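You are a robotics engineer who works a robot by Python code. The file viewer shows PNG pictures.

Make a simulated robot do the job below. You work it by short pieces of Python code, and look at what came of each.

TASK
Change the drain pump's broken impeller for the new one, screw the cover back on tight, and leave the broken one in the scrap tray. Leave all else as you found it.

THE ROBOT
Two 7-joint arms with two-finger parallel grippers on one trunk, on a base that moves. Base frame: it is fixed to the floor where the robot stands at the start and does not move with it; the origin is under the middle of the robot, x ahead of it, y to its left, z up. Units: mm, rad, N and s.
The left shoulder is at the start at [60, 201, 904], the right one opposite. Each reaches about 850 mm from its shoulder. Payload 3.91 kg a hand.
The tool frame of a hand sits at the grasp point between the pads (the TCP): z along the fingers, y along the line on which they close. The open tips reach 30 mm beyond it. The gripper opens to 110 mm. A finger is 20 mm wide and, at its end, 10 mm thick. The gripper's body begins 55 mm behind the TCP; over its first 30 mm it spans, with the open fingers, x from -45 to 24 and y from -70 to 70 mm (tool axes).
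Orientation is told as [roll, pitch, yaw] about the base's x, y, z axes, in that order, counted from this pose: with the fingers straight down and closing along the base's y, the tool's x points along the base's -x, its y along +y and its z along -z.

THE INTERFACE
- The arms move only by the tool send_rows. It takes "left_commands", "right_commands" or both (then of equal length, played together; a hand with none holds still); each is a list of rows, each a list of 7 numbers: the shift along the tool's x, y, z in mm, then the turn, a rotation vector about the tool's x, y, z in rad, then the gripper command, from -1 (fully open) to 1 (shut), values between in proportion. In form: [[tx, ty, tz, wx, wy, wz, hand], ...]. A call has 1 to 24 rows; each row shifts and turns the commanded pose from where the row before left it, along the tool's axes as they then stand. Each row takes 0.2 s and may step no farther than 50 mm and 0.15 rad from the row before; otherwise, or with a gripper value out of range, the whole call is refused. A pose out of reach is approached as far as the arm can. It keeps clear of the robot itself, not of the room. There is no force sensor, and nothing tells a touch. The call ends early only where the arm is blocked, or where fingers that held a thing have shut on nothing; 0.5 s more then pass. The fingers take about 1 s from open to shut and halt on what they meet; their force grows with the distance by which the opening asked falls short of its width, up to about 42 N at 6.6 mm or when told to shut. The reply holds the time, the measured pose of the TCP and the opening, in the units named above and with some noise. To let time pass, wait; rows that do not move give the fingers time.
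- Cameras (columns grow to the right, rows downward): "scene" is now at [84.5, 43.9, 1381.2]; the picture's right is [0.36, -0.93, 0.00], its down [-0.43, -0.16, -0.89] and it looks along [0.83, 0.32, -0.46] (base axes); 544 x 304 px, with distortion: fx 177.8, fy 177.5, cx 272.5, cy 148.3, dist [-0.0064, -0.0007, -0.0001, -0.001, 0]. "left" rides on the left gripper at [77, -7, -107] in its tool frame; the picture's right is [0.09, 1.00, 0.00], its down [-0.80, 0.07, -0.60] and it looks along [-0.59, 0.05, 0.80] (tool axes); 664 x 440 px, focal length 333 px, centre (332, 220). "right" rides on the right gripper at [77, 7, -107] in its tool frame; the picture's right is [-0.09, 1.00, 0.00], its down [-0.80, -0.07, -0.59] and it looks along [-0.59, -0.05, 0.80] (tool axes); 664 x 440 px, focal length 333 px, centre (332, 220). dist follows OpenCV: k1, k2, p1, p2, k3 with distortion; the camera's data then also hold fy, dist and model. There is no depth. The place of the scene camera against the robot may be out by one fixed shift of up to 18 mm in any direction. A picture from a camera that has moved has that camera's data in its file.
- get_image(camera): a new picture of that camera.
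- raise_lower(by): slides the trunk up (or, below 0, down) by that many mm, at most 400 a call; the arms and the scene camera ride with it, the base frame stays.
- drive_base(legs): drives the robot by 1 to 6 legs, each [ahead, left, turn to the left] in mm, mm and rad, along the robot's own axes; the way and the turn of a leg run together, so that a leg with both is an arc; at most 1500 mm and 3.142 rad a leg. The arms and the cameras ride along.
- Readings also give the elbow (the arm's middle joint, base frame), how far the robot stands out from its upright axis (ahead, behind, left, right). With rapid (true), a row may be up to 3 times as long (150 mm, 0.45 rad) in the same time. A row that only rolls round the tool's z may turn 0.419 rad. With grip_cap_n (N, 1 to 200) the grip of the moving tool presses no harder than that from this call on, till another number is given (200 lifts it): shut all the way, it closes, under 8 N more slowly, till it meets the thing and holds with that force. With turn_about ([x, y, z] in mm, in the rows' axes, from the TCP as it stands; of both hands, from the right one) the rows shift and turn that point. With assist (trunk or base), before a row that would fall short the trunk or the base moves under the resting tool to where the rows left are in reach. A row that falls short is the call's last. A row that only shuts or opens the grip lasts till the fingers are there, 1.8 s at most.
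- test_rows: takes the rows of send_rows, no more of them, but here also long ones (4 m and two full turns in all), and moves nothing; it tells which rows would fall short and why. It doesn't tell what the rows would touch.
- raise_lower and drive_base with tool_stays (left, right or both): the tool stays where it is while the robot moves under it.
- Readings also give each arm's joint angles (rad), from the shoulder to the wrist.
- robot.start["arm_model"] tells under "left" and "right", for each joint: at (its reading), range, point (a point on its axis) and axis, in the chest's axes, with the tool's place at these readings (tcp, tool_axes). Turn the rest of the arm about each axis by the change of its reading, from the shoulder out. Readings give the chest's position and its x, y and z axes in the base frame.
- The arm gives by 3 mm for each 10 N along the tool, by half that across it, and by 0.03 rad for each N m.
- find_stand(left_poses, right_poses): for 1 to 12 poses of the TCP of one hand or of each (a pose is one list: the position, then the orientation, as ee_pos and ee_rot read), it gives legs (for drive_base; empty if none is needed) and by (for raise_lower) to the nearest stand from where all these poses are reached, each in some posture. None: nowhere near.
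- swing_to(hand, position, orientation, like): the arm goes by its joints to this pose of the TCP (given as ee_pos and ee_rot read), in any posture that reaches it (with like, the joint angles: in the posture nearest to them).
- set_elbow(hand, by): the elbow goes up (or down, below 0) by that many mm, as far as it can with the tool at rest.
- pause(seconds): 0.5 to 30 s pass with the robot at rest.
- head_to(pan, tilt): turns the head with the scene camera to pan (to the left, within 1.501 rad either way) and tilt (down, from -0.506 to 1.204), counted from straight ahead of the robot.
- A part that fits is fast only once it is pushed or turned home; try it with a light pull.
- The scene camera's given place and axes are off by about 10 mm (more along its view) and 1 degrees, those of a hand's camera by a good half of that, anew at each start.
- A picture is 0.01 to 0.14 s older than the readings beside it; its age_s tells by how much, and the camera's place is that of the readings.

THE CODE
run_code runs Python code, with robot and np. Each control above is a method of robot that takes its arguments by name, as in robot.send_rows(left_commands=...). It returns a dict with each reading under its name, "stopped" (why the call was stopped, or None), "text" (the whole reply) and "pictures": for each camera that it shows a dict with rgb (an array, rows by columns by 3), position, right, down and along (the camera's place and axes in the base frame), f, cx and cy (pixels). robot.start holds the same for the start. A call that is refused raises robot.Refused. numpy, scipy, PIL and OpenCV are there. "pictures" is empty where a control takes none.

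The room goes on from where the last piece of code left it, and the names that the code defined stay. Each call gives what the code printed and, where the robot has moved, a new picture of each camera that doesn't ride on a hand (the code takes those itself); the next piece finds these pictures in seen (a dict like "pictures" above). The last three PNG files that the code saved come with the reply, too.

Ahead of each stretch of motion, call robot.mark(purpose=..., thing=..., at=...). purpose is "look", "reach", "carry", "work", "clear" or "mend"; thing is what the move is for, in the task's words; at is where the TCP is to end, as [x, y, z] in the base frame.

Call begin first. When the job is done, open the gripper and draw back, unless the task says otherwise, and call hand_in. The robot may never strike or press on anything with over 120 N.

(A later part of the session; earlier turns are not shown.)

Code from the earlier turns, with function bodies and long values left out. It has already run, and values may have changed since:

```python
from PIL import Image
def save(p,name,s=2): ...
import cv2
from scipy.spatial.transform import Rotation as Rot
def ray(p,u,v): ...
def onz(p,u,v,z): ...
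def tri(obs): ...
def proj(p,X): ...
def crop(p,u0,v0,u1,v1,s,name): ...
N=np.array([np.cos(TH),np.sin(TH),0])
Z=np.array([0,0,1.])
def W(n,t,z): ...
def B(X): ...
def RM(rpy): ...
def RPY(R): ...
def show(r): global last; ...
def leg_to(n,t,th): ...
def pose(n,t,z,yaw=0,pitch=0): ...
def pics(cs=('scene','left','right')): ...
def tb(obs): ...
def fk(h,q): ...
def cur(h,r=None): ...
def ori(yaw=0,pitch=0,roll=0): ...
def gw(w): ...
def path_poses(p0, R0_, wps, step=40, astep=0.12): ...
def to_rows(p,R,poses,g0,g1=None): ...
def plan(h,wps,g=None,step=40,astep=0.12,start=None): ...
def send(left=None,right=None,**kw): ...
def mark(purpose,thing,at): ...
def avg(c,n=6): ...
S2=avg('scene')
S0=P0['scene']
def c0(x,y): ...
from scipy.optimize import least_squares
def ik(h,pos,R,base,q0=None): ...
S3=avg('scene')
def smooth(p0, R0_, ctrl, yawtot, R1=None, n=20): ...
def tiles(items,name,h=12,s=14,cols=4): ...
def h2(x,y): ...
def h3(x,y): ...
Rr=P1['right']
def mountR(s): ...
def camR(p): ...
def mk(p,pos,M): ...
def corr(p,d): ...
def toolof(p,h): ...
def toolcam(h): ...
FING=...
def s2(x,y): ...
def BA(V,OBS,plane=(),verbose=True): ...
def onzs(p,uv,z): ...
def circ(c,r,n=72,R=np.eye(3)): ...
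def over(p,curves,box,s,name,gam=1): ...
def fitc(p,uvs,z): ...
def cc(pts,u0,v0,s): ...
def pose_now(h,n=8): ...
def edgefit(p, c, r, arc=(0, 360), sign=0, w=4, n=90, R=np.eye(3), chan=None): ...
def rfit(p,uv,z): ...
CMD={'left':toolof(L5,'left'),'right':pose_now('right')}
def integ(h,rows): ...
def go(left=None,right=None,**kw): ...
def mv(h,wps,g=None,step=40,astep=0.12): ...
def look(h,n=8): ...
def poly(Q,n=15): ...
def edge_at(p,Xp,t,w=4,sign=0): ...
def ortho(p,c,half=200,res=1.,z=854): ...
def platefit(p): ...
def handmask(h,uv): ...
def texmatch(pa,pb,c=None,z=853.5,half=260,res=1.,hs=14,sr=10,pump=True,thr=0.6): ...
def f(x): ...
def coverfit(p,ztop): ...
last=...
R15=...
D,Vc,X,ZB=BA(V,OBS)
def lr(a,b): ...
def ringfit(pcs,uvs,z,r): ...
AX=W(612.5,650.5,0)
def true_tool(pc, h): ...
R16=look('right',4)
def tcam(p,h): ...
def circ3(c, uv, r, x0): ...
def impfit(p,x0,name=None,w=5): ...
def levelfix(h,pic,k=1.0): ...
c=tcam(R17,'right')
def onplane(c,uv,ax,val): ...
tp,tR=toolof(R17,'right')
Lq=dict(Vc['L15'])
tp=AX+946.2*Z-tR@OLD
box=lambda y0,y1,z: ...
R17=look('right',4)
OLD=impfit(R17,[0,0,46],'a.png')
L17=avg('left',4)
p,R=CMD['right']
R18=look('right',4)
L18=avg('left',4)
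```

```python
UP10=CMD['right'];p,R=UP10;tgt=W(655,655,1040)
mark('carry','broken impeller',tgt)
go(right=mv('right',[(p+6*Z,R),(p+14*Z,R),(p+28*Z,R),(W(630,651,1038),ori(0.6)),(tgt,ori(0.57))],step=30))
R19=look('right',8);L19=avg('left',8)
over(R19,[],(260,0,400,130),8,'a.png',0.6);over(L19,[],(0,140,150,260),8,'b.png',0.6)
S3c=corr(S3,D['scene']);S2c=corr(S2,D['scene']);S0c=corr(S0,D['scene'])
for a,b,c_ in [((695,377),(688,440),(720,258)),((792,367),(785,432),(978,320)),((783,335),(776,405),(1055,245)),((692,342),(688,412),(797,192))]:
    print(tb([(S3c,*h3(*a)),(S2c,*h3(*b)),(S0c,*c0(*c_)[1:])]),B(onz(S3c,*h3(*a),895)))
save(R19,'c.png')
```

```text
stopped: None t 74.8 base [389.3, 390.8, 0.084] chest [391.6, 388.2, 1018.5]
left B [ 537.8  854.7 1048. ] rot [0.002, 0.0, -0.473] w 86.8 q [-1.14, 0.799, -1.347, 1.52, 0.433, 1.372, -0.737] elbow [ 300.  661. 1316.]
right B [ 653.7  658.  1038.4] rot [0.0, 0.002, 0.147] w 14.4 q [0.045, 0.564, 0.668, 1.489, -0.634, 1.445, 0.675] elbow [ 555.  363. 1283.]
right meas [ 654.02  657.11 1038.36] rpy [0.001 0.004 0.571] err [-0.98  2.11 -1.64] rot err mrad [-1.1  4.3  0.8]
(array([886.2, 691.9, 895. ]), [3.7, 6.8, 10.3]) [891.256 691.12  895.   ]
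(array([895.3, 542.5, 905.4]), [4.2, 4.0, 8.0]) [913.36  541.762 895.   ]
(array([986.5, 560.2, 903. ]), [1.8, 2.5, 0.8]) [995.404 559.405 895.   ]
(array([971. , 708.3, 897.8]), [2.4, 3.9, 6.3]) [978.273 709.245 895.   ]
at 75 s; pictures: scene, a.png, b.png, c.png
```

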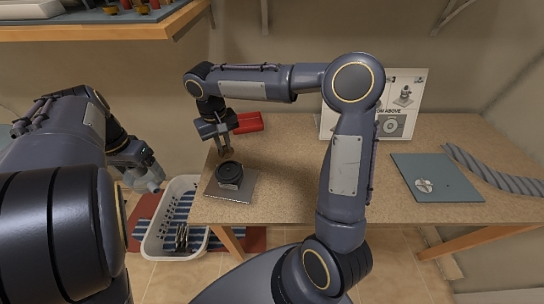

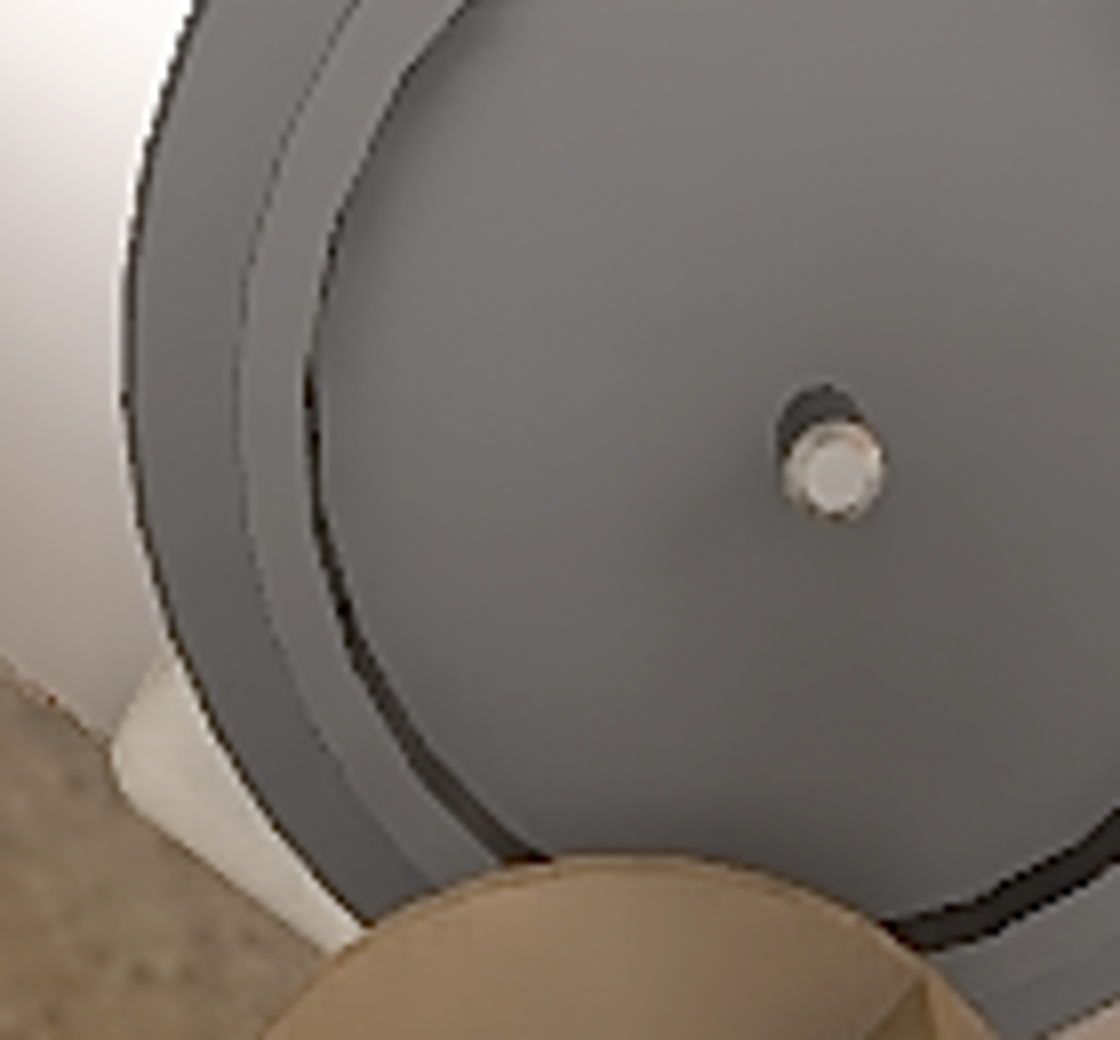

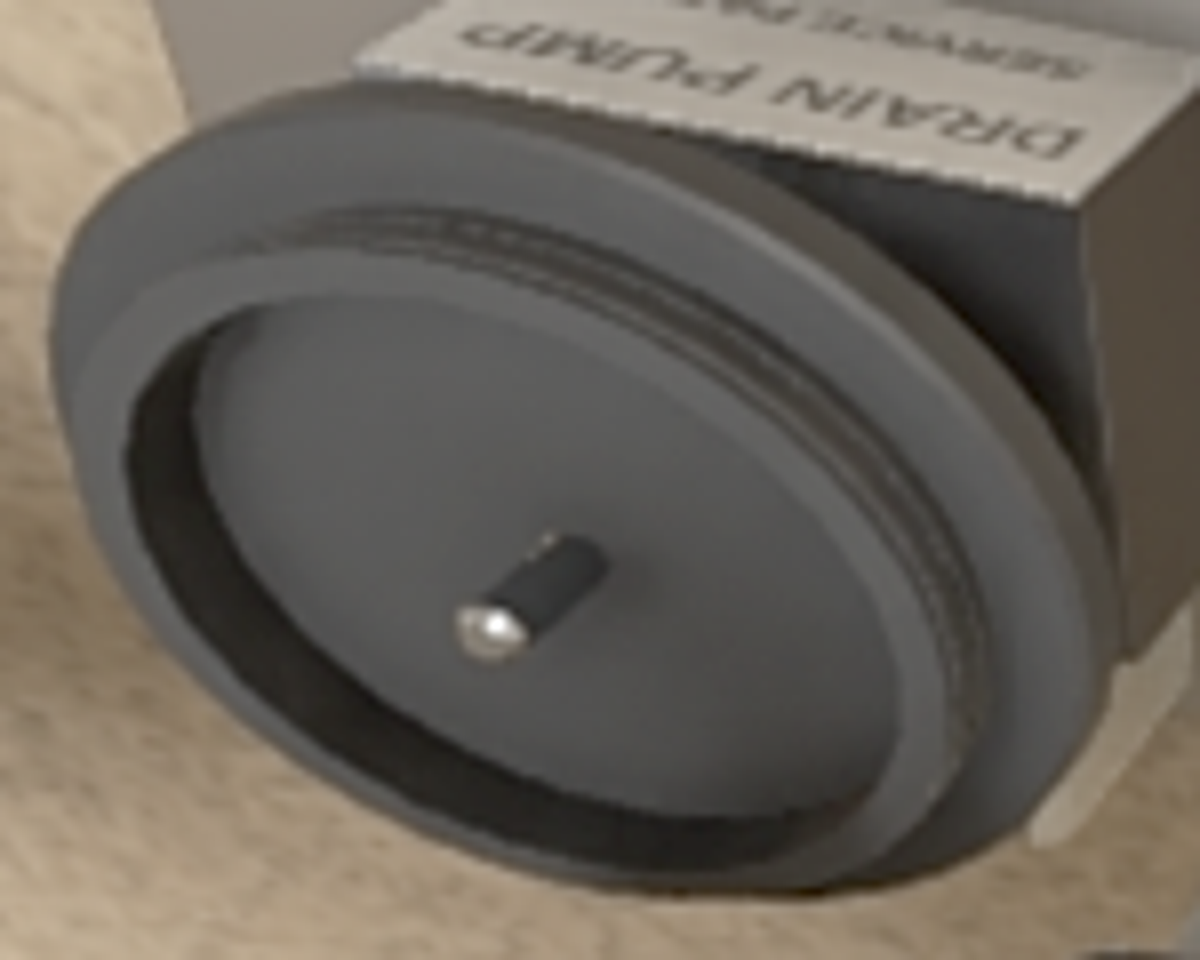

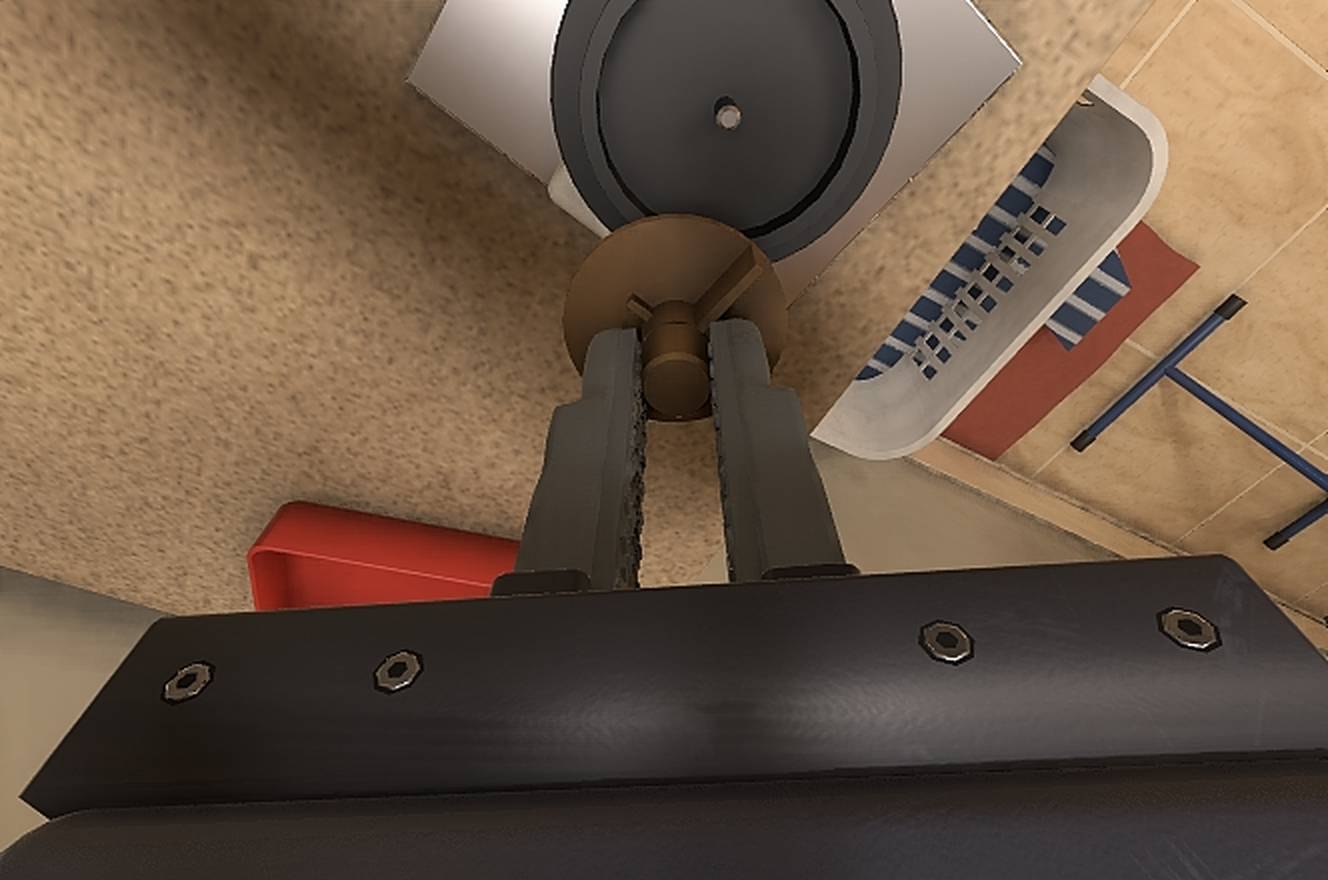

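```python
print('shaft top',tb([(corr(R19,D['right']),*cc([(835,475)],260,0,8)[0]),(Vc['L15'],*cc([(487,632)],0,140,8)[0])]))
tgt=W(925,608,968)
rows=mv('right',[(tgt,ori(0.3,-0.04))],step=36)
full=mv('right',[(tgt,ori(0.3,-0.04)),(W(940,605,905),ori(0.3,-0.04))],step=36)
t=robot.test_rows(right_commands=full)['text'];print(len(rows),len(full),t)
if 'every row' in t:
    mark('carry','broken impeller',tgt);go(right=rows)
    R20=look('right',4);save(R20,'c.png')
```

```text
shaft top (array([612.3, 650.3, 954.6]), [0.1, 0.1])
8 10 every row is in reach
stopped: None t 76.8 base [389.3, 390.8, 0.084] chest [392.6, 388.3, 1019.8]
left B [ 537.8  854.5 1048.1] rot [0.002, 0.0, -0.473] w 86.8 q [-1.143, 0.798, -1.349, 1.524, 0.433, 1.37, -0.737] elbow [ 298.  659. 1317.]
right B [926.5 610.1 968.4] rot [-0.005, -0.043, -0.126] w 14.4 q [0.108, 1.124, 0.466, 0.41, -0.784, 1.625, 0.25] elbow [ 648.  442. 1146.]
right meas [926.68 609.55 969.75] rpy [-0.003 -0.042  0.299] err [1.68 1.55 1.75] rot err mrad [-2.5 -2.7 -1.3]
at 77 s; pictures: scene, c.png
```

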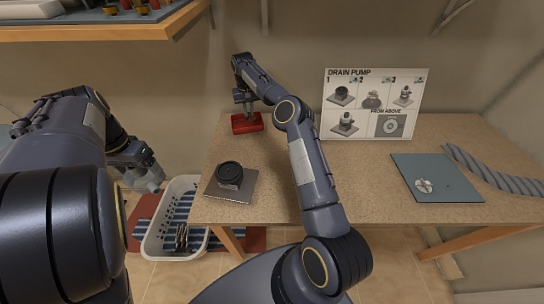

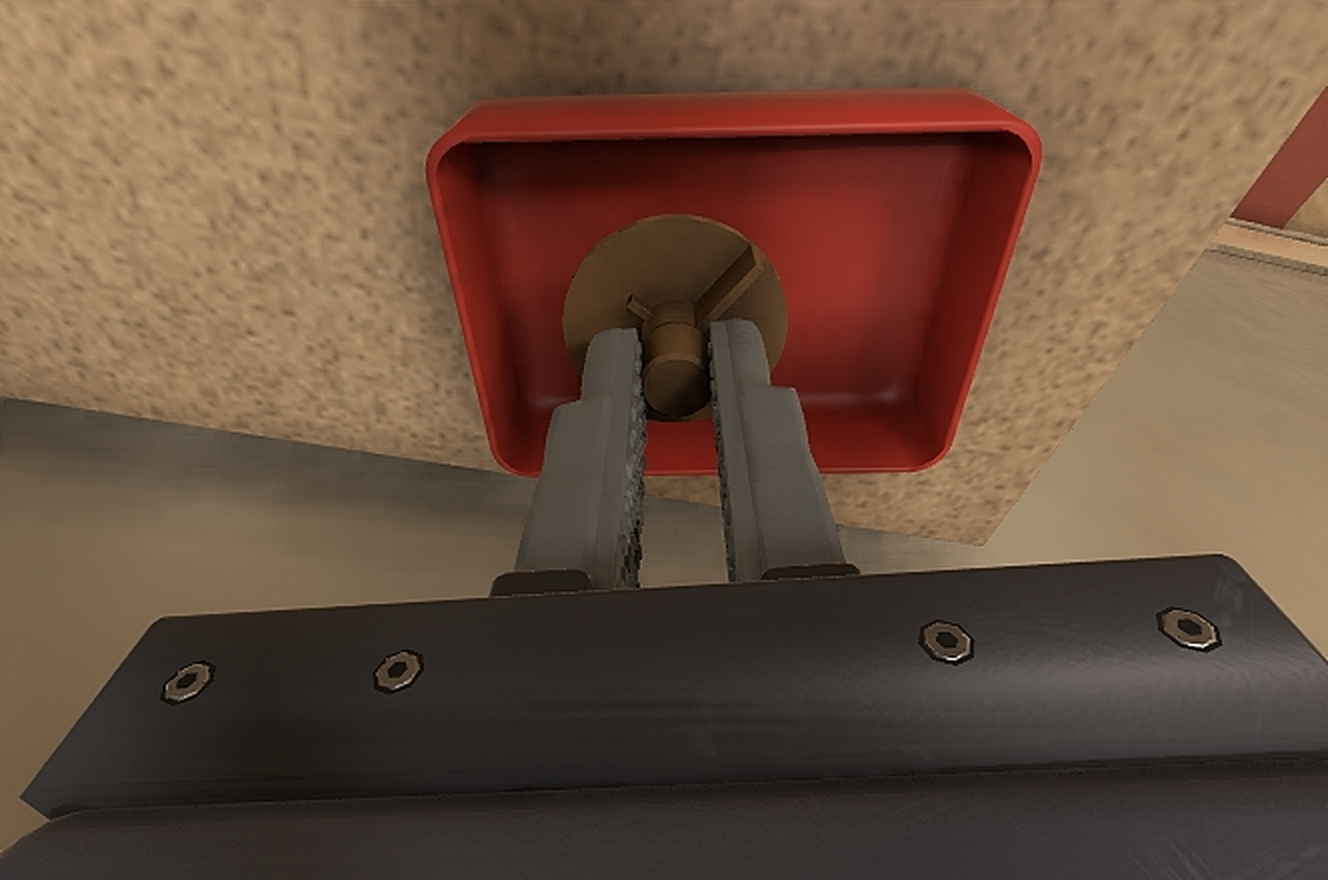

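```python
a,b=corr(R19,D['right']),corr(R20,D['right'])
print('rim corner',tb([(a,*h2(254,549)),(b,*h2(442,146))]),'bottom corner',tb([(a,*h2(288,503)),(b,*h2(480,103))]))
for uv in [(445,148),(1024,137),(937,461),(507,467),(730,138),(730,470)]: print(B(onz(b,*h2(*uv),894)))
def benchz(a,b,c,half=200,pump=True):
    m=texmatch(a,b,c=c,half=half,thr=0.45,pump=pump)
    if not m:return None
    z=np.array([tri([(a,*u),(b,*v)])[0][2] for u,v in zip(*m)]);return len(z),np.percentile(z,[25,50,75])
print(benchz(a,b,W(880,520,0)))
print(benchz(corr(R15,D['right']),corr(Rr,D['right']),W(600,450,0)))
```

```text
rim corner (array([906.2, 546.5, 895.5]), [0.5, 0.5]) bottom corner (array([903.3, 548.1, 862.1]), [0.6, 0.6])
[907.028 547.282 894.   ]
[875.732 684.849 894.   ]
[975.75  711.044 894.   ]
[1008.705  568.18   894.   ]
[890.504 615.174 894.   ]
[994.205 643.393 894.   ]
None
None
at 77 s; pictures: none, as the robot has not moved
```

```python
tgt=W(939,607,905)
mark('carry','broken impeller',tgt)
go(right=mv('right',[(W(938,607,935),ori(0.3,-0.025)),(tgt+8*Z,ori(0.3,-0.02)),(tgt+3*Z,ori(0.3,-0.02)),(tgt,ori(0.3,-0.02))],step=20))
R21=look('right',4);impfit(R21,OLD)
mark('clear','broken impeller',W(915,595,985))
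go(right=[[0,0,0,0,0,0,gw(38)]])
R22=look('right',4);impfit(R22,OLD+[0,0,1]);save(R22,'c.png')
print('new hub',tb([(S3c,*h3(1281,546)),(S2c,380+570/10-.5,155+422/10-.5),(S0c,400+382/9-.5,210+382/9-.5)]))
```

```text
stopped: None t 78.1 base [389.3, 390.8, 0.084] chest [393.3, 388.7, 1018.1]
left B [ 537.4  854.5 1048.2] rot [0.002, -0.002, -0.473] w 86.8 q [-1.141, 0.799, -1.347, 1.524, 0.435, 1.368, -0.738] elbow [ 298.  659. 1317.]
right B [939.7 607.7 909.8] rot [-0.003, -0.026, -0.128] w 14.4 q [0.133, 1.239, 0.445, 0.339, -0.778, 1.569, 0.213] elbow [ 662.  455. 1108.]
right meas [938.65 608.68 910.78] rpy [-0.002 -0.026  0.296] err [-0.35  1.68  5.78] rot err mrad [-0.2 -6.6 -4.4]
disc(tool) [ 0.17 -0.31 45.66] 0.09 92 hub [-0.23 -0.05 20.96] 7.93 0.18
stopped: None t 78.9 base [389.3, 390.7, 0.084] chest [393.2, 388.5, 1017.8]
left B [ 537.8  854.3 1048. ] rot [0.002, 0.0, -0.473] w 86.8 q [-1.14, 0.799, -1.347, 1.522, 0.435, 1.37, -0.738] elbow [ 300.  657. 1318.]
right B [939.3 607.1 907.8] rot [-0.001, -0.025, -0.122] w 38.1 q [0.136, 1.237, 0.447, 0.344, -0.777, 1.566, 0.204] elbow [ 660.  454. 1105.]
right meas [938.74 607.28 909.21] rpy [ 0.001 -0.026  0.303] err [-0.26  0.28  4.21] rot err mrad [ 2.3 -5.2  3.2]
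disc(tool) [ 3.43 -1.17 41.9 ] 0.6 47 hub [ 3.25 -0.23 17.2 ] 8.06 0.39
new hub (array([590.3, -45. , 894.4]), [2.5, 1.8, 1.4])
at 79 s; pictures: scene, c.png
```

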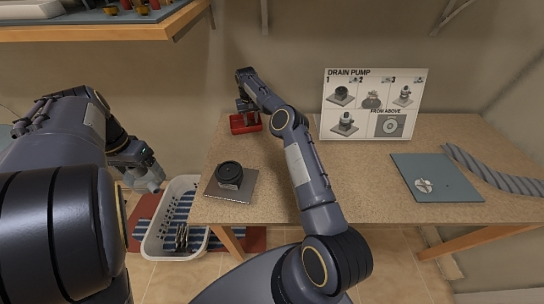

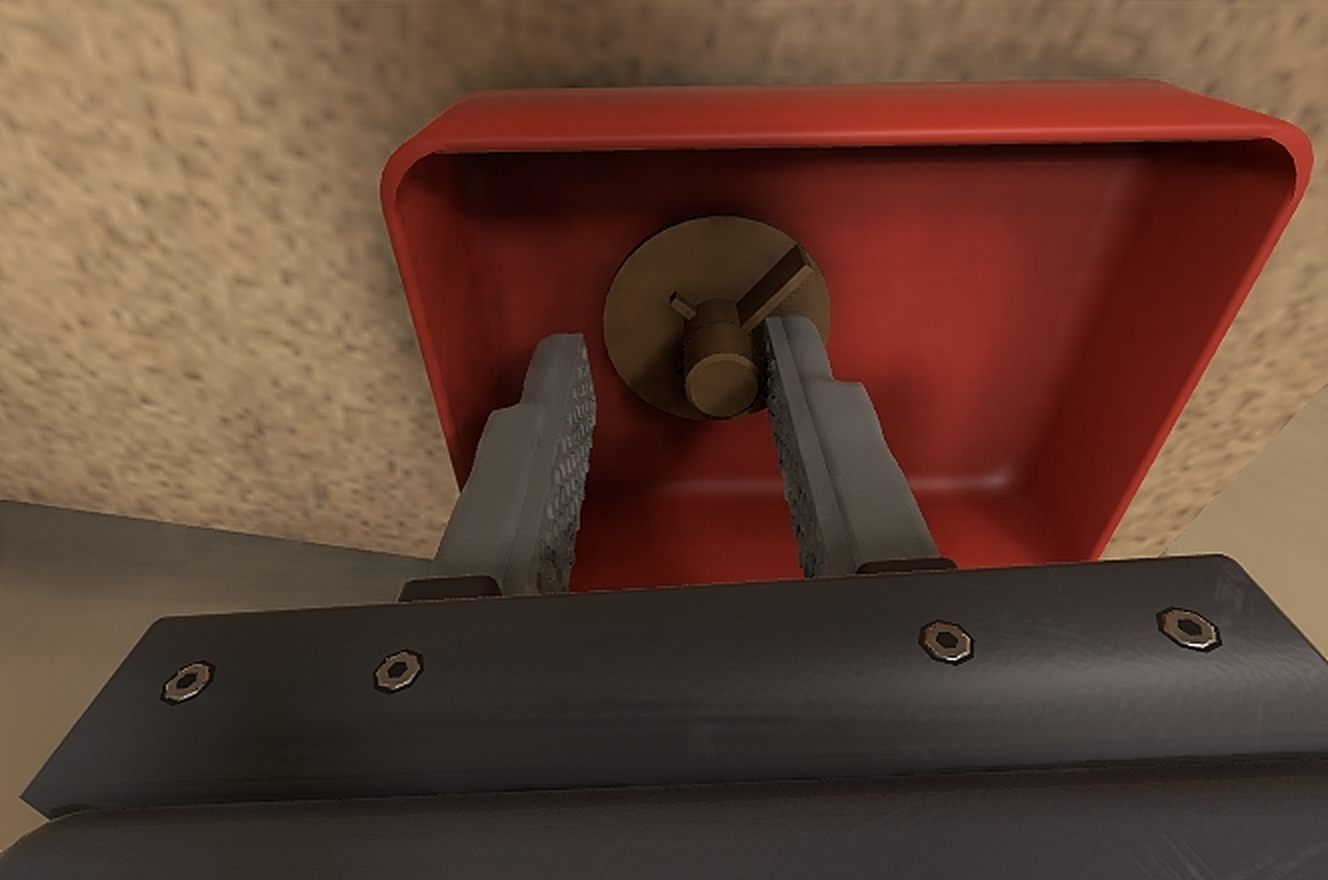

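```python
for uv in [(492,395),(633,452)]:
    d=B(onz(S2c,*cc([uv],380,155,10)[0],880))-[590.3,-45,880];print(d,np.arctan2(d[1],d[0]))
p,R=CMD['right'];tgt=W(588,-45,968)
ps=path_poses(p,R,[(p+20*Z,R),(p+55*Z-12*N,R)],40)
ps+=smooth(*ps[-1],[W(720,500,1020),W(610,200,1010),tgt],-1.0,ori(-0.72),20)
rows=to_rows(p,R,ps,gw(38));print(np.round([np.linalg.norm(w[:3]) for w in rows]))
t=robot.test_rows(right_commands=rows)['text'];print(t)
if 'every row' in t:
    mark('reach','new impeller',tgt);go(right=rows)
    R23=look('right',6);save(R23,'c.png')
```

```text
[25.496  2.168  0.   ] 0.0848348613511986
[  0.768 -27.145   0.   ] -1.5425228567113358
[20. 37. 36. 36. 36. 37. 37. 37. 38. 38. 39. 39. 40. 40. 40. 40. 40. 40.
 40. 39. 39. 38.]
every row is in reach
stopped: None t 84.4 base [389.3, 390.8, 0.084] chest [391.0, 387.4, 1018.6]
left B [ 537.3  854.2 1048.8] rot [0.002, 0.0, -0.473] w 86.8 q [-1.134, 0.801, -1.344, 1.518, 0.435, 1.37, -0.74] elbow [ 299.  662. 1315.]
right B [588.  -44.6 968.7] rot [0.002, -0.005, -1.14] w 38.4 q [1.407, 0.253, -0.176, 1.381, 0.052, 1.159, -0.361] elbow [ 452.  206. 1297.]
right meas [587.88 -43.84 969.07] rpy [ 0.004 -0.003 -0.716] err [-0.12  1.16  1.07] rot err mrad [ 1.  -4.2  4.5]
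at 84 s; pictures: scene, c.png
```

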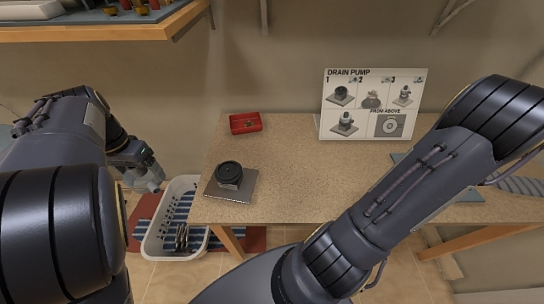

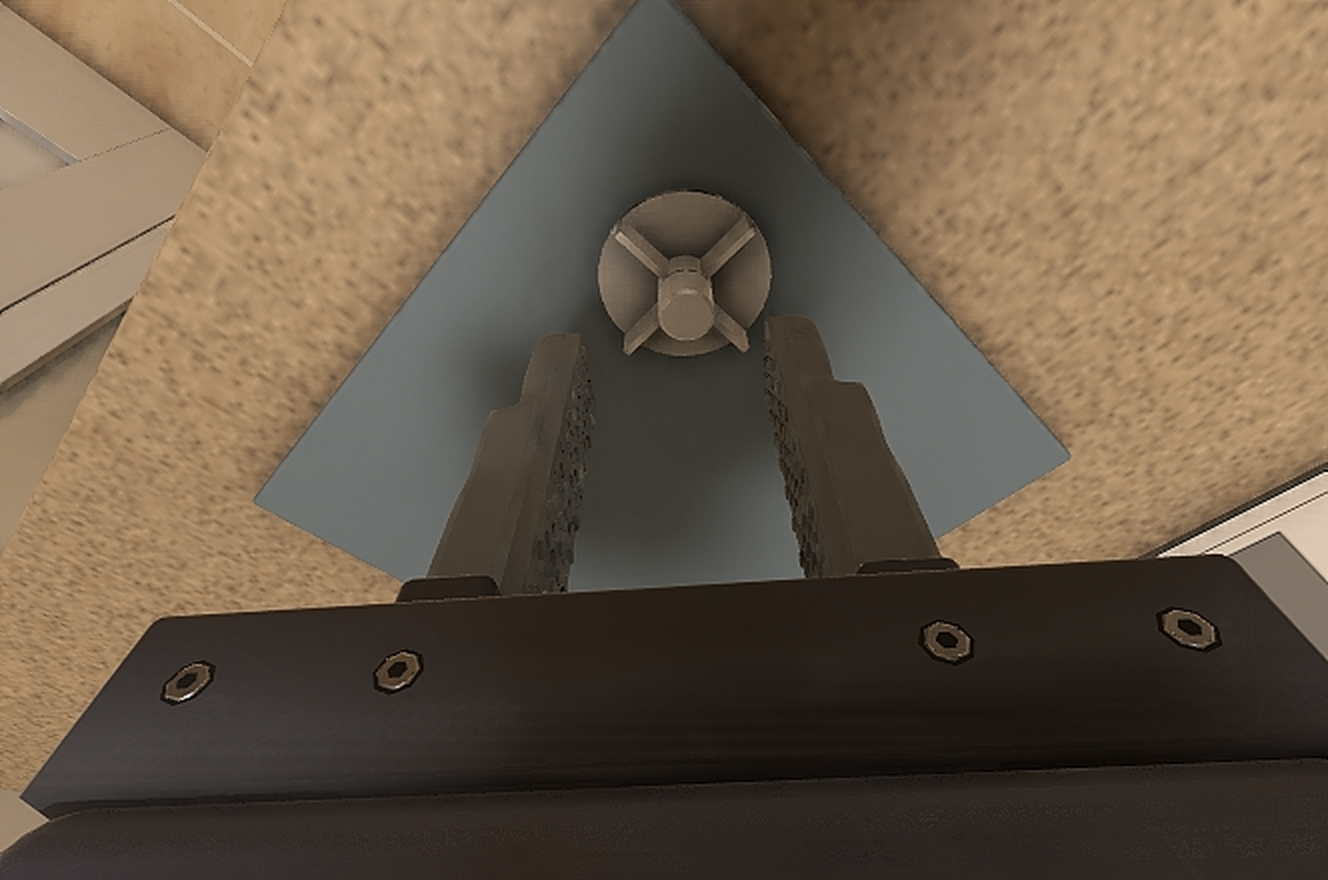

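```python
c=tcam(R23,'right');x0=onzs(c,np.array([h2(686,274)]),100)[0]
x=impfit(R23,x0,'a.png')
def vang(c,uvs,x):
    Q=onzs(c,np.array(uvs),x[2]-10.8)-x;return np.degrees(np.arctan2(Q[:,1],Q[:,0])).round(1),np.linalg.norm(Q[:,:2],axis=1).round(1)
print(vang(c,[h2(618,235),h2(753,229),h2(744,348),h2(628,351)],x))
print(vang(tcam(R17,'right'),cc([(742,464)],232,40,5),OLD))
```

```text
disc(tool) [-9.61  2.15 98.95] 0.09 117 hub [-9.89  2.17 74.25] 8.05 0.09
(array([ -41.9,   49. ,  139.2, -131.9]), array([26.6, 27.4, 26.3, 26.4]))
(array([45.9]), array([27.2]))
at 84 s; pictures: a.png
```

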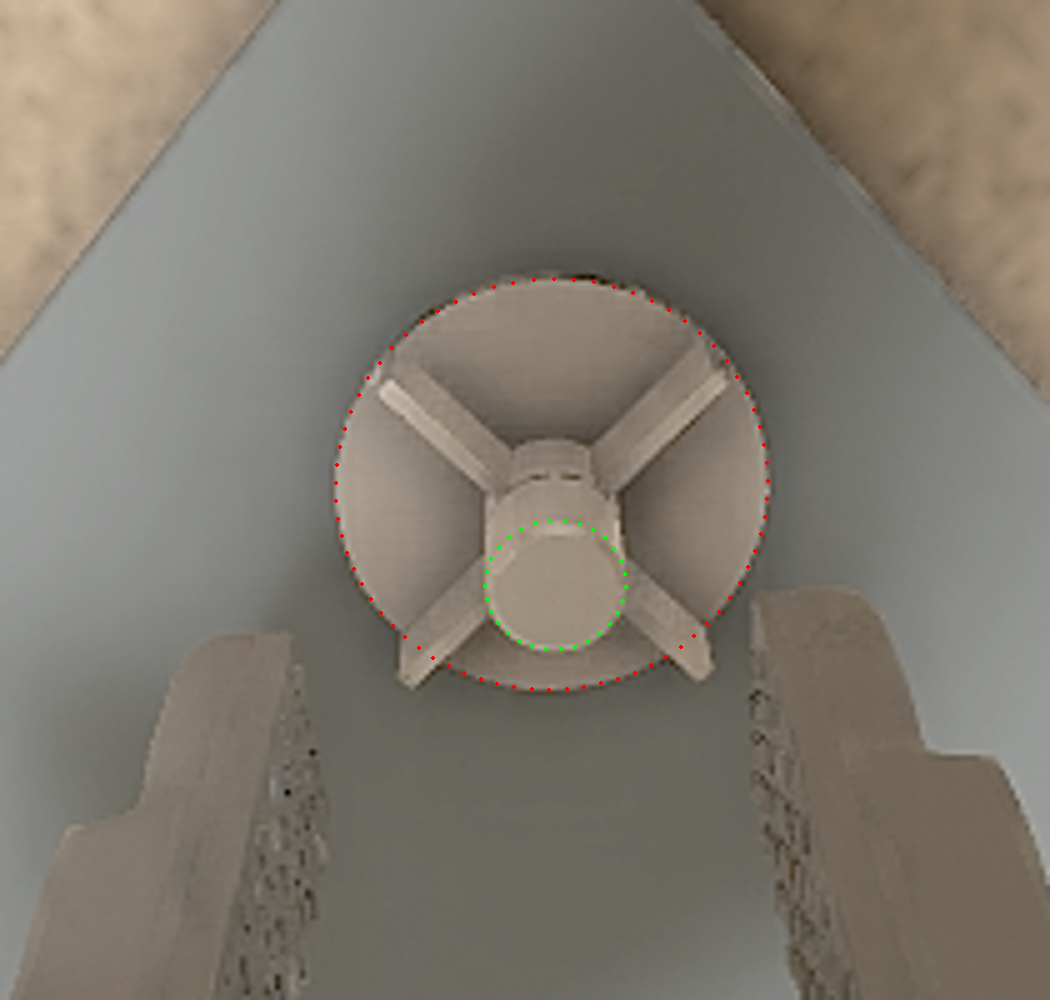

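```python
p,R=CMD['right'];tgt=p+R@[-9.7,2.4,52.0];Rn=R@Rot.from_rotvec([0,0,0.055]).as_matrix()
mark('reach','new impeller',tgt)
go(right=mv('right',[(tgt+24*Z,Rn),(tgt,Rn)],g=gw(30),step=16))
R24=look('right',6);x=impfit(R24,[0,0,47],'a.png',w=7)
```

```text
stopped: None t 85.8 base [389.3, 390.8, 0.084] chest [391.0, 387.3, 1018.6]
left B [ 537.2  854.4 1048.8] rot [0.002, 0.0, -0.473] w 86.8 q [-1.134, 0.801, -1.344, 1.518, 0.435, 1.37, -0.74] elbow [ 299.  662. 1315.]
right B [597.  -48.1 915.2] rot [0.002, 0.003, -1.195] w 30.3 q [1.396, 0.347, -0.185, 1.405, 0.07, 1.047, -0.309] elbow [ 466.  187. 1281.]
right meas [597.12 -47.85 917.56] rpy [ 0.     0.001 -0.77 ] err [0.24 1.74 1.56] rot err mrad [0.6 0.  5.1]
disc(tool) [-0.71 -0.43 47.16] 0.11 96 hub [-0.88 -0.35 22.46] 8.0 0.21
at 86 s; pictures: scene, a.png
```

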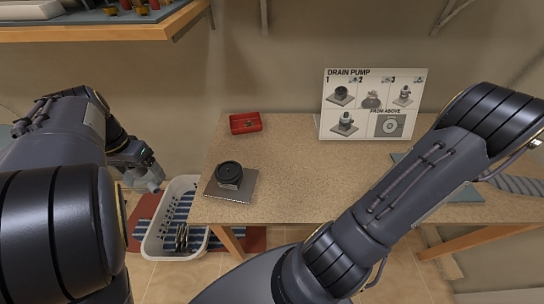

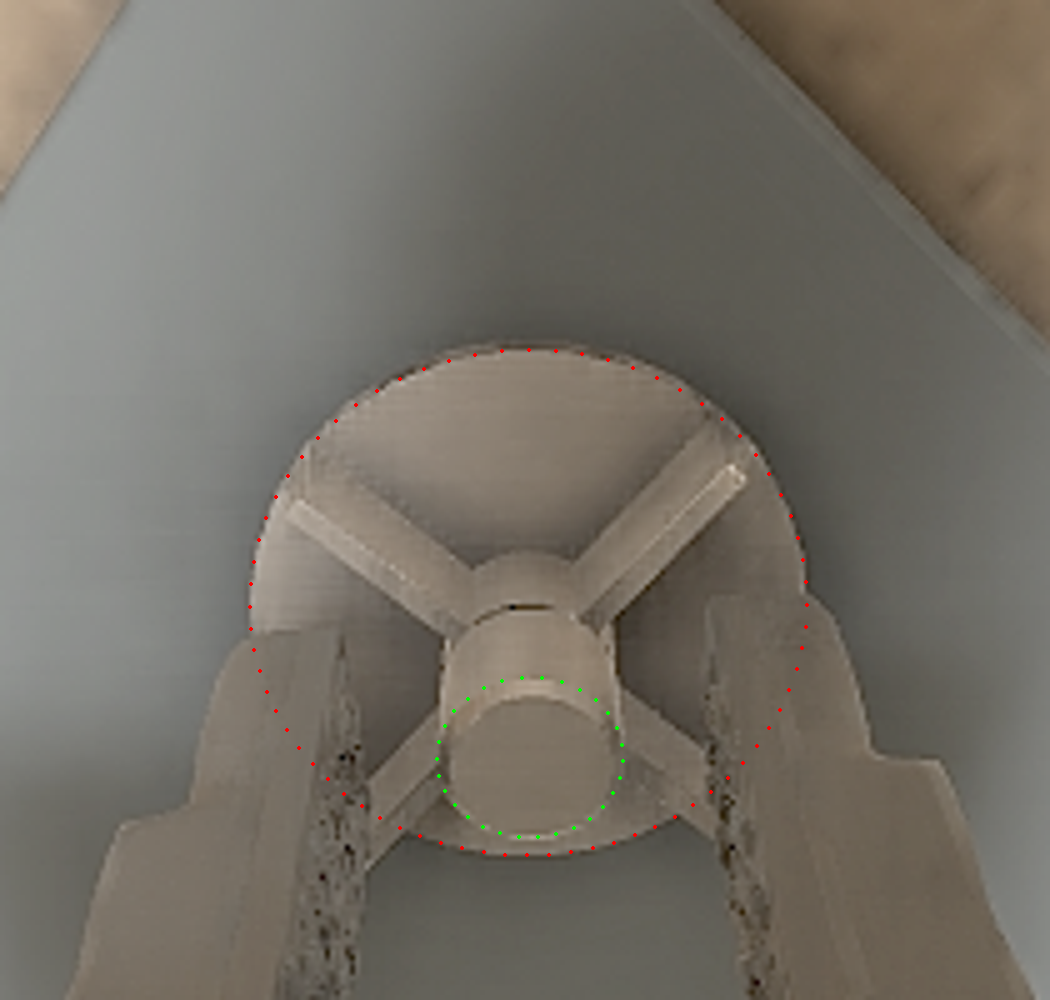

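```python
mark('reach','new impeller',CMD['right'][0])
go(right=[[-0.4,0,0.7,0,0,0,gw(30)],[0,0,0,0,0,0,1]])
R25=look('right',6);NEW=impfit(R25,[0,0,46.5],'a.png')
if 13<last['right_gripper_width']<16.5:
    p,R=CMD['right'];tgt=W(612.5,648.5,1018)
    ps=path_poses(p,R,[(p+12*Z,R)],40)
    ps+=smooth(*ps[-1],[W(597,0,1050),W(590,450,1035),W(610,630,1040),tgt],1.375,ori(0.6),23)
    rows=to_rows(p,R,ps,1);print(np.round([np.linalg.norm(w[:3]) for w in rows]))
    t=robot.test_rows(right_commands=rows)['text'];print(t)
    if 'every row' in t:
        mark('carry','new impeller',tgt);go(right=rows)
        R26=look('right',8);L26=avg('left',8);NEW=impfit(R26,NEW,'b.png');over(L26,[],(0,140,150,290),6,'c.png',0.6)
```

```text
stopped: None t 87.4 base [389.3, 390.8, 0.084] chest [391.0, 387.2, 1018.6]
left B [ 537.2  854.3 1048.8] rot [0.002, 0.0, -0.473] w 86.8 q [-1.134, 0.801, -1.344, 1.518, 0.435, 1.37, -0.74] elbow [ 299.  662. 1315.]
right B [598.2 -49.5 914.3] rot [0.001, 0.002, -1.203] w 14.4 q [1.395, 0.349, -0.187, 1.401, 0.07, 1.045, -0.3] elbow [ 466.  187. 1281.]
right meas [598.83 -49.19 915.92] rpy [ 0.001  0.002 -0.776] err [1.66 0.68 0.62] rot err mrad [ 2.5  0.6 -0.6]
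disc(tool) [ 0.93 -0.28 46.08] 0.11 103 hub [ 1.04 -0.27 21.38] 7.8 0.11
[12. 24. 27. 31. 35. 38. 41. 43. 45. 45. 45. 44. 43. 41. 38. 35. 32. 29.
 25. 21. 17. 13.  9.  6.]
every row is in reach
stopped: None t 93.2 base [389.3, 390.8, 0.084] chest [391.8, 388.7, 1018.2]
left B [ 537.7  855.3 1049.4] rot [0.002, 0.0, -0.473] w 86.8 q [-1.14, 0.799, -1.347, 1.52, 0.435, 1.372, -0.738] elbow [ 301.  660. 1315.]
right B [ 611.3  648.4 1017.3] rot [0.003, 0.001, 0.18] w 14.4 q [0.251, 0.623, 1.018, 1.679, -0.782, 1.447, 0.874] elbow [ 581.  338. 1260.]
right meas [ 610.78  648.35 1016.93] rpy [ 0.002 -0.001  0.604] err [-1.72 -0.15 -1.07] rot err mrad [2.2 0.9 4.1]
disc(tool) [ 1.91 -0.2  45.37] 0.2 107 hub [ 1.49 -0.03 20.67] 7.76 0.15
at 93 s; pictures: scene, a.png, b.png, c.png
```

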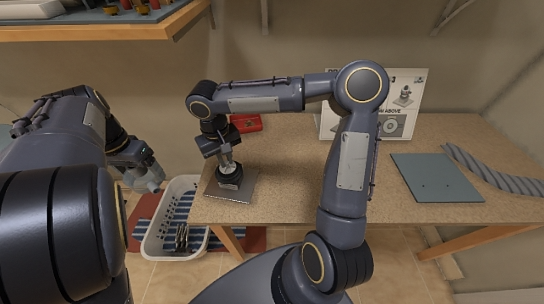

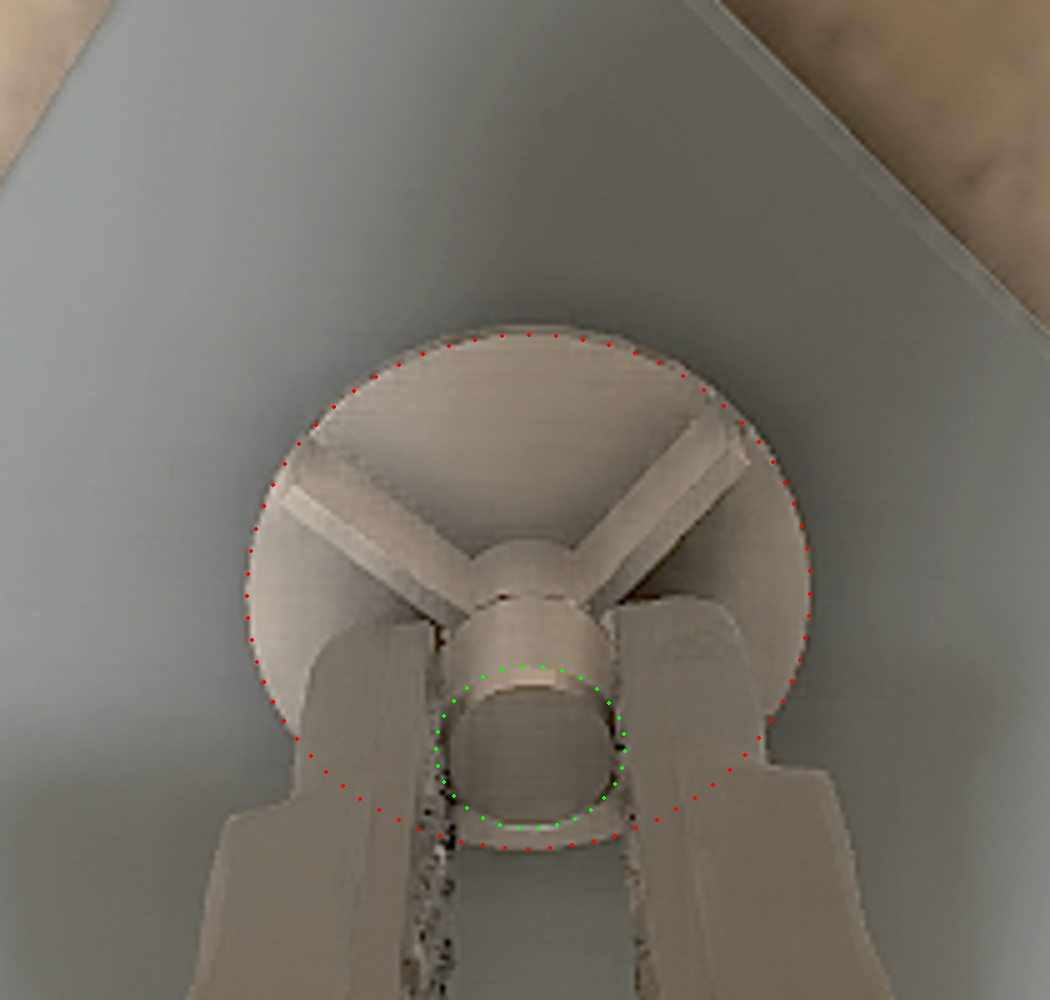

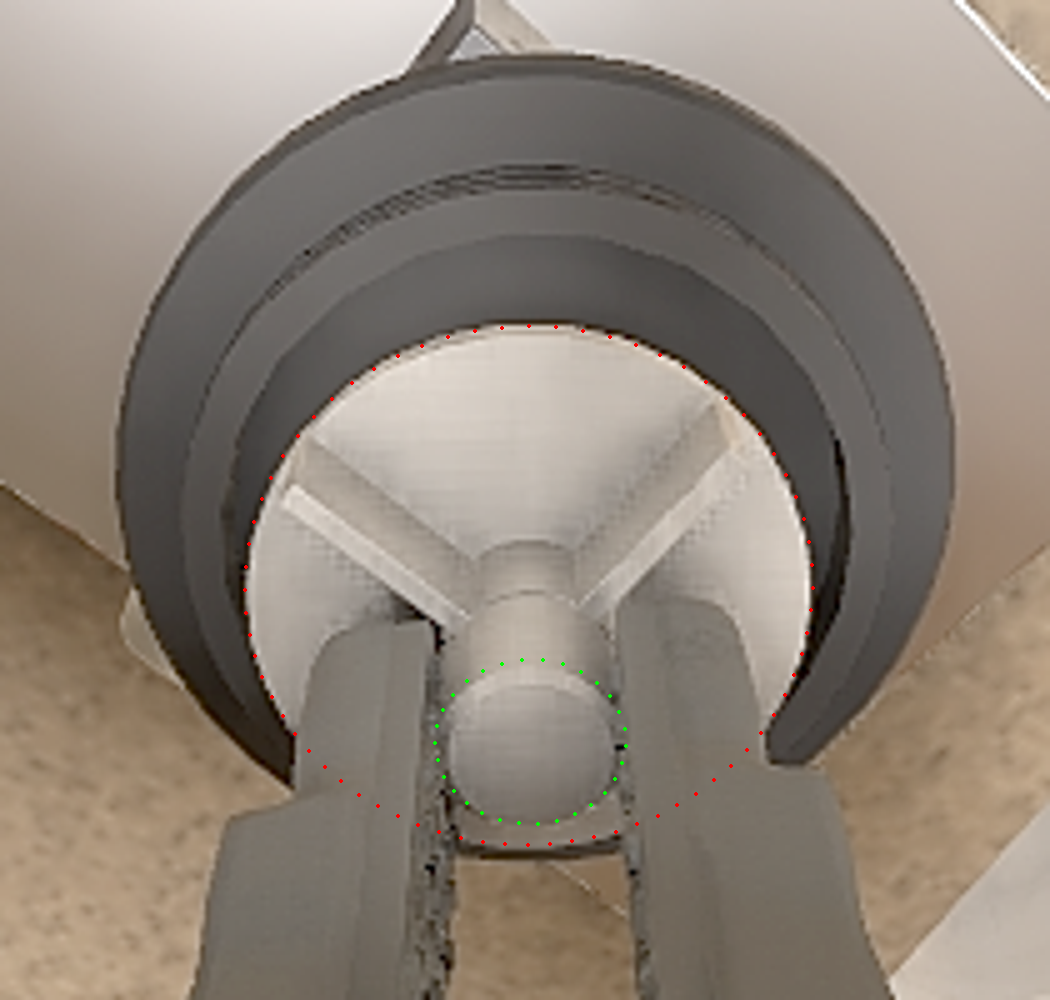

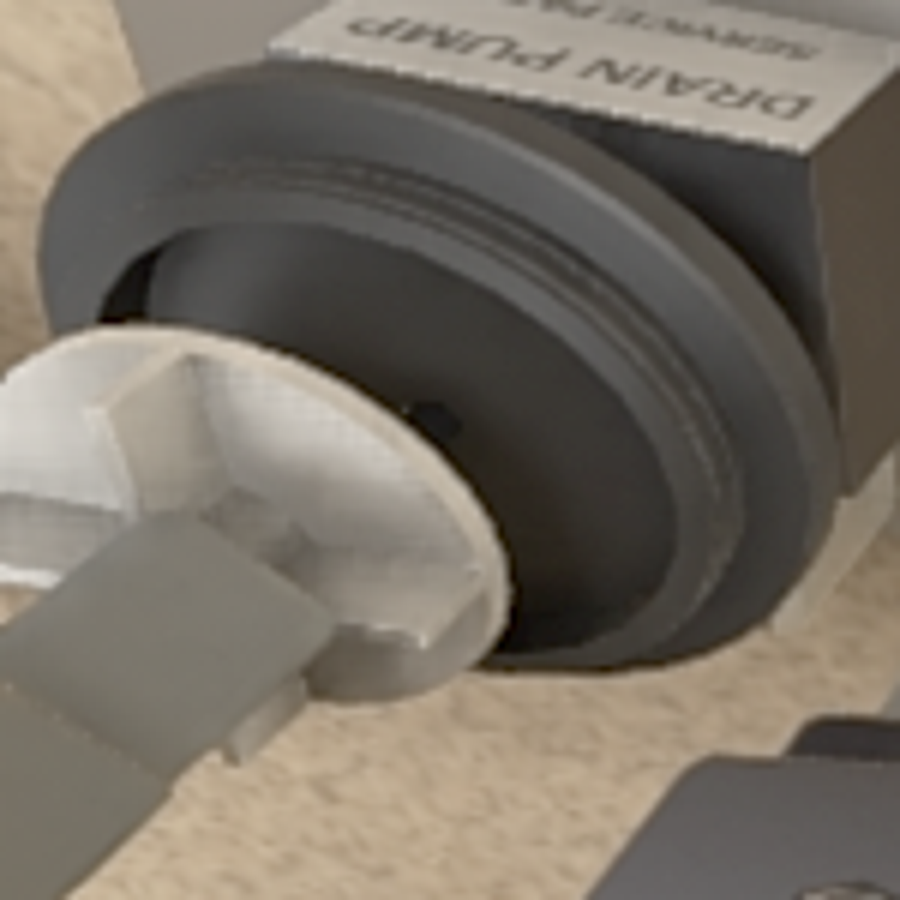

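```python
def pumpfit(p,z0,name=None,xy=(0,0)):
    c=tcam(p,'right');x=np.array([xy[0],xy[1],z0],float)   # flange top centre in tool frame
    for w in (8,3.5):
        uv=edgefit(c,x+[0,0,3],46.3,arc=(-115,115),sign=1,w=w,n=120)
        def f(x):
            return np.min([np.linalg.norm((onzs(c,uv,x[2]+dz)-x)[:,:2],axis=1) for dz in (0.5,5)],0)-46.3
        s=least_squares(f,x,loss='cauchy',f_scale=0.1);x=s.x
    u2=edgefit(c,x-[0,0,9.6],33.6,arc=(-100,100),sign=-1,w=2.5,n=90) 
    print('flange(tool)',x.round(2),np.median(abs(s.fun)).round(3),len(uv))
    if name: over(c,[circ(x,46.3),circ(x-[0,0,9.6],33.6),circ(x-[0,0,9.6],38.2)],(232,40,442,240),5,name,0.6)
    return x
for nm,pp,z in [('15',R15,104),('16',R16,50),('17',R17,52),('18',R18,61),('26',R26,78)]:
    x=pumpfit(pp,z,'a.png',(-7,-2) if nm=='15' else (0,0));tp,tR=toolof(pp,'right');print(nm,'down in tool',(1000*tR.T@-Z)[:2].round(1),B(tp+tR@x))
def shiftimg(a,b,box):
    u0,v0,u1,v1=box
    def g(p):
        i=np.log(p['rgb'].astype(np.float32).mean(2)+10);return cv2.GaussianBlur(i,(0,0),0.7)-cv2.GaussianBlur(i,(0,0),2.5)
    s=cv2.matchTemplate(g(b)[v0-6:v1+6,u0-6:u1+6],g(a)[v0:v1,u0:u1],cv2.TM_CCOEFF_NORMED);y,x=np.unravel_index(s.argmax(),s.shape);return x-6,y-6,s.max()
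print(shiftimg(R25,R26,(290,125,330,165)))
Image.fromarray(np.concatenate([(255*(p['rgb'][100:220,310:365]/255.)**.6).astype(np.uint8) for p in [R18,R25,R26]],1)).resize((165*8,960),Image.BICUBIC).save('b.png')
```

```text
flange(tool) [ -6.07  -1.81 101.14] 0.071 120
15 down in tool [-1.8  3.5] [611.289 649.532 942.143]
flange(tool) [ 0.36  1.99 47.77] 0.075 119
16 down in tool [-4.2  4.2] [611.378 649.377 942.524]
flange(tool) [ 1.58 -0.28 48.75] 0.066 120
17 down in tool [ 4.2 -5.6] [611.482 649.446 942.34 ]
flange(tool) [ 1.85 -0.08 57.44] 0.058 120
18 down in tool [ 5.9 -4.6] [611.896 649.776 942.58 ]
flange(tool) [-1.74  0.41 74.3 ] 0.055 120
26 down in tool [ 0.6 -2.3] [611.915 649.835 942.629]
(np.int64(0), np.int64(0), np.float32(0.56660026))
at 93 s; pictures: a.png, b.png
```

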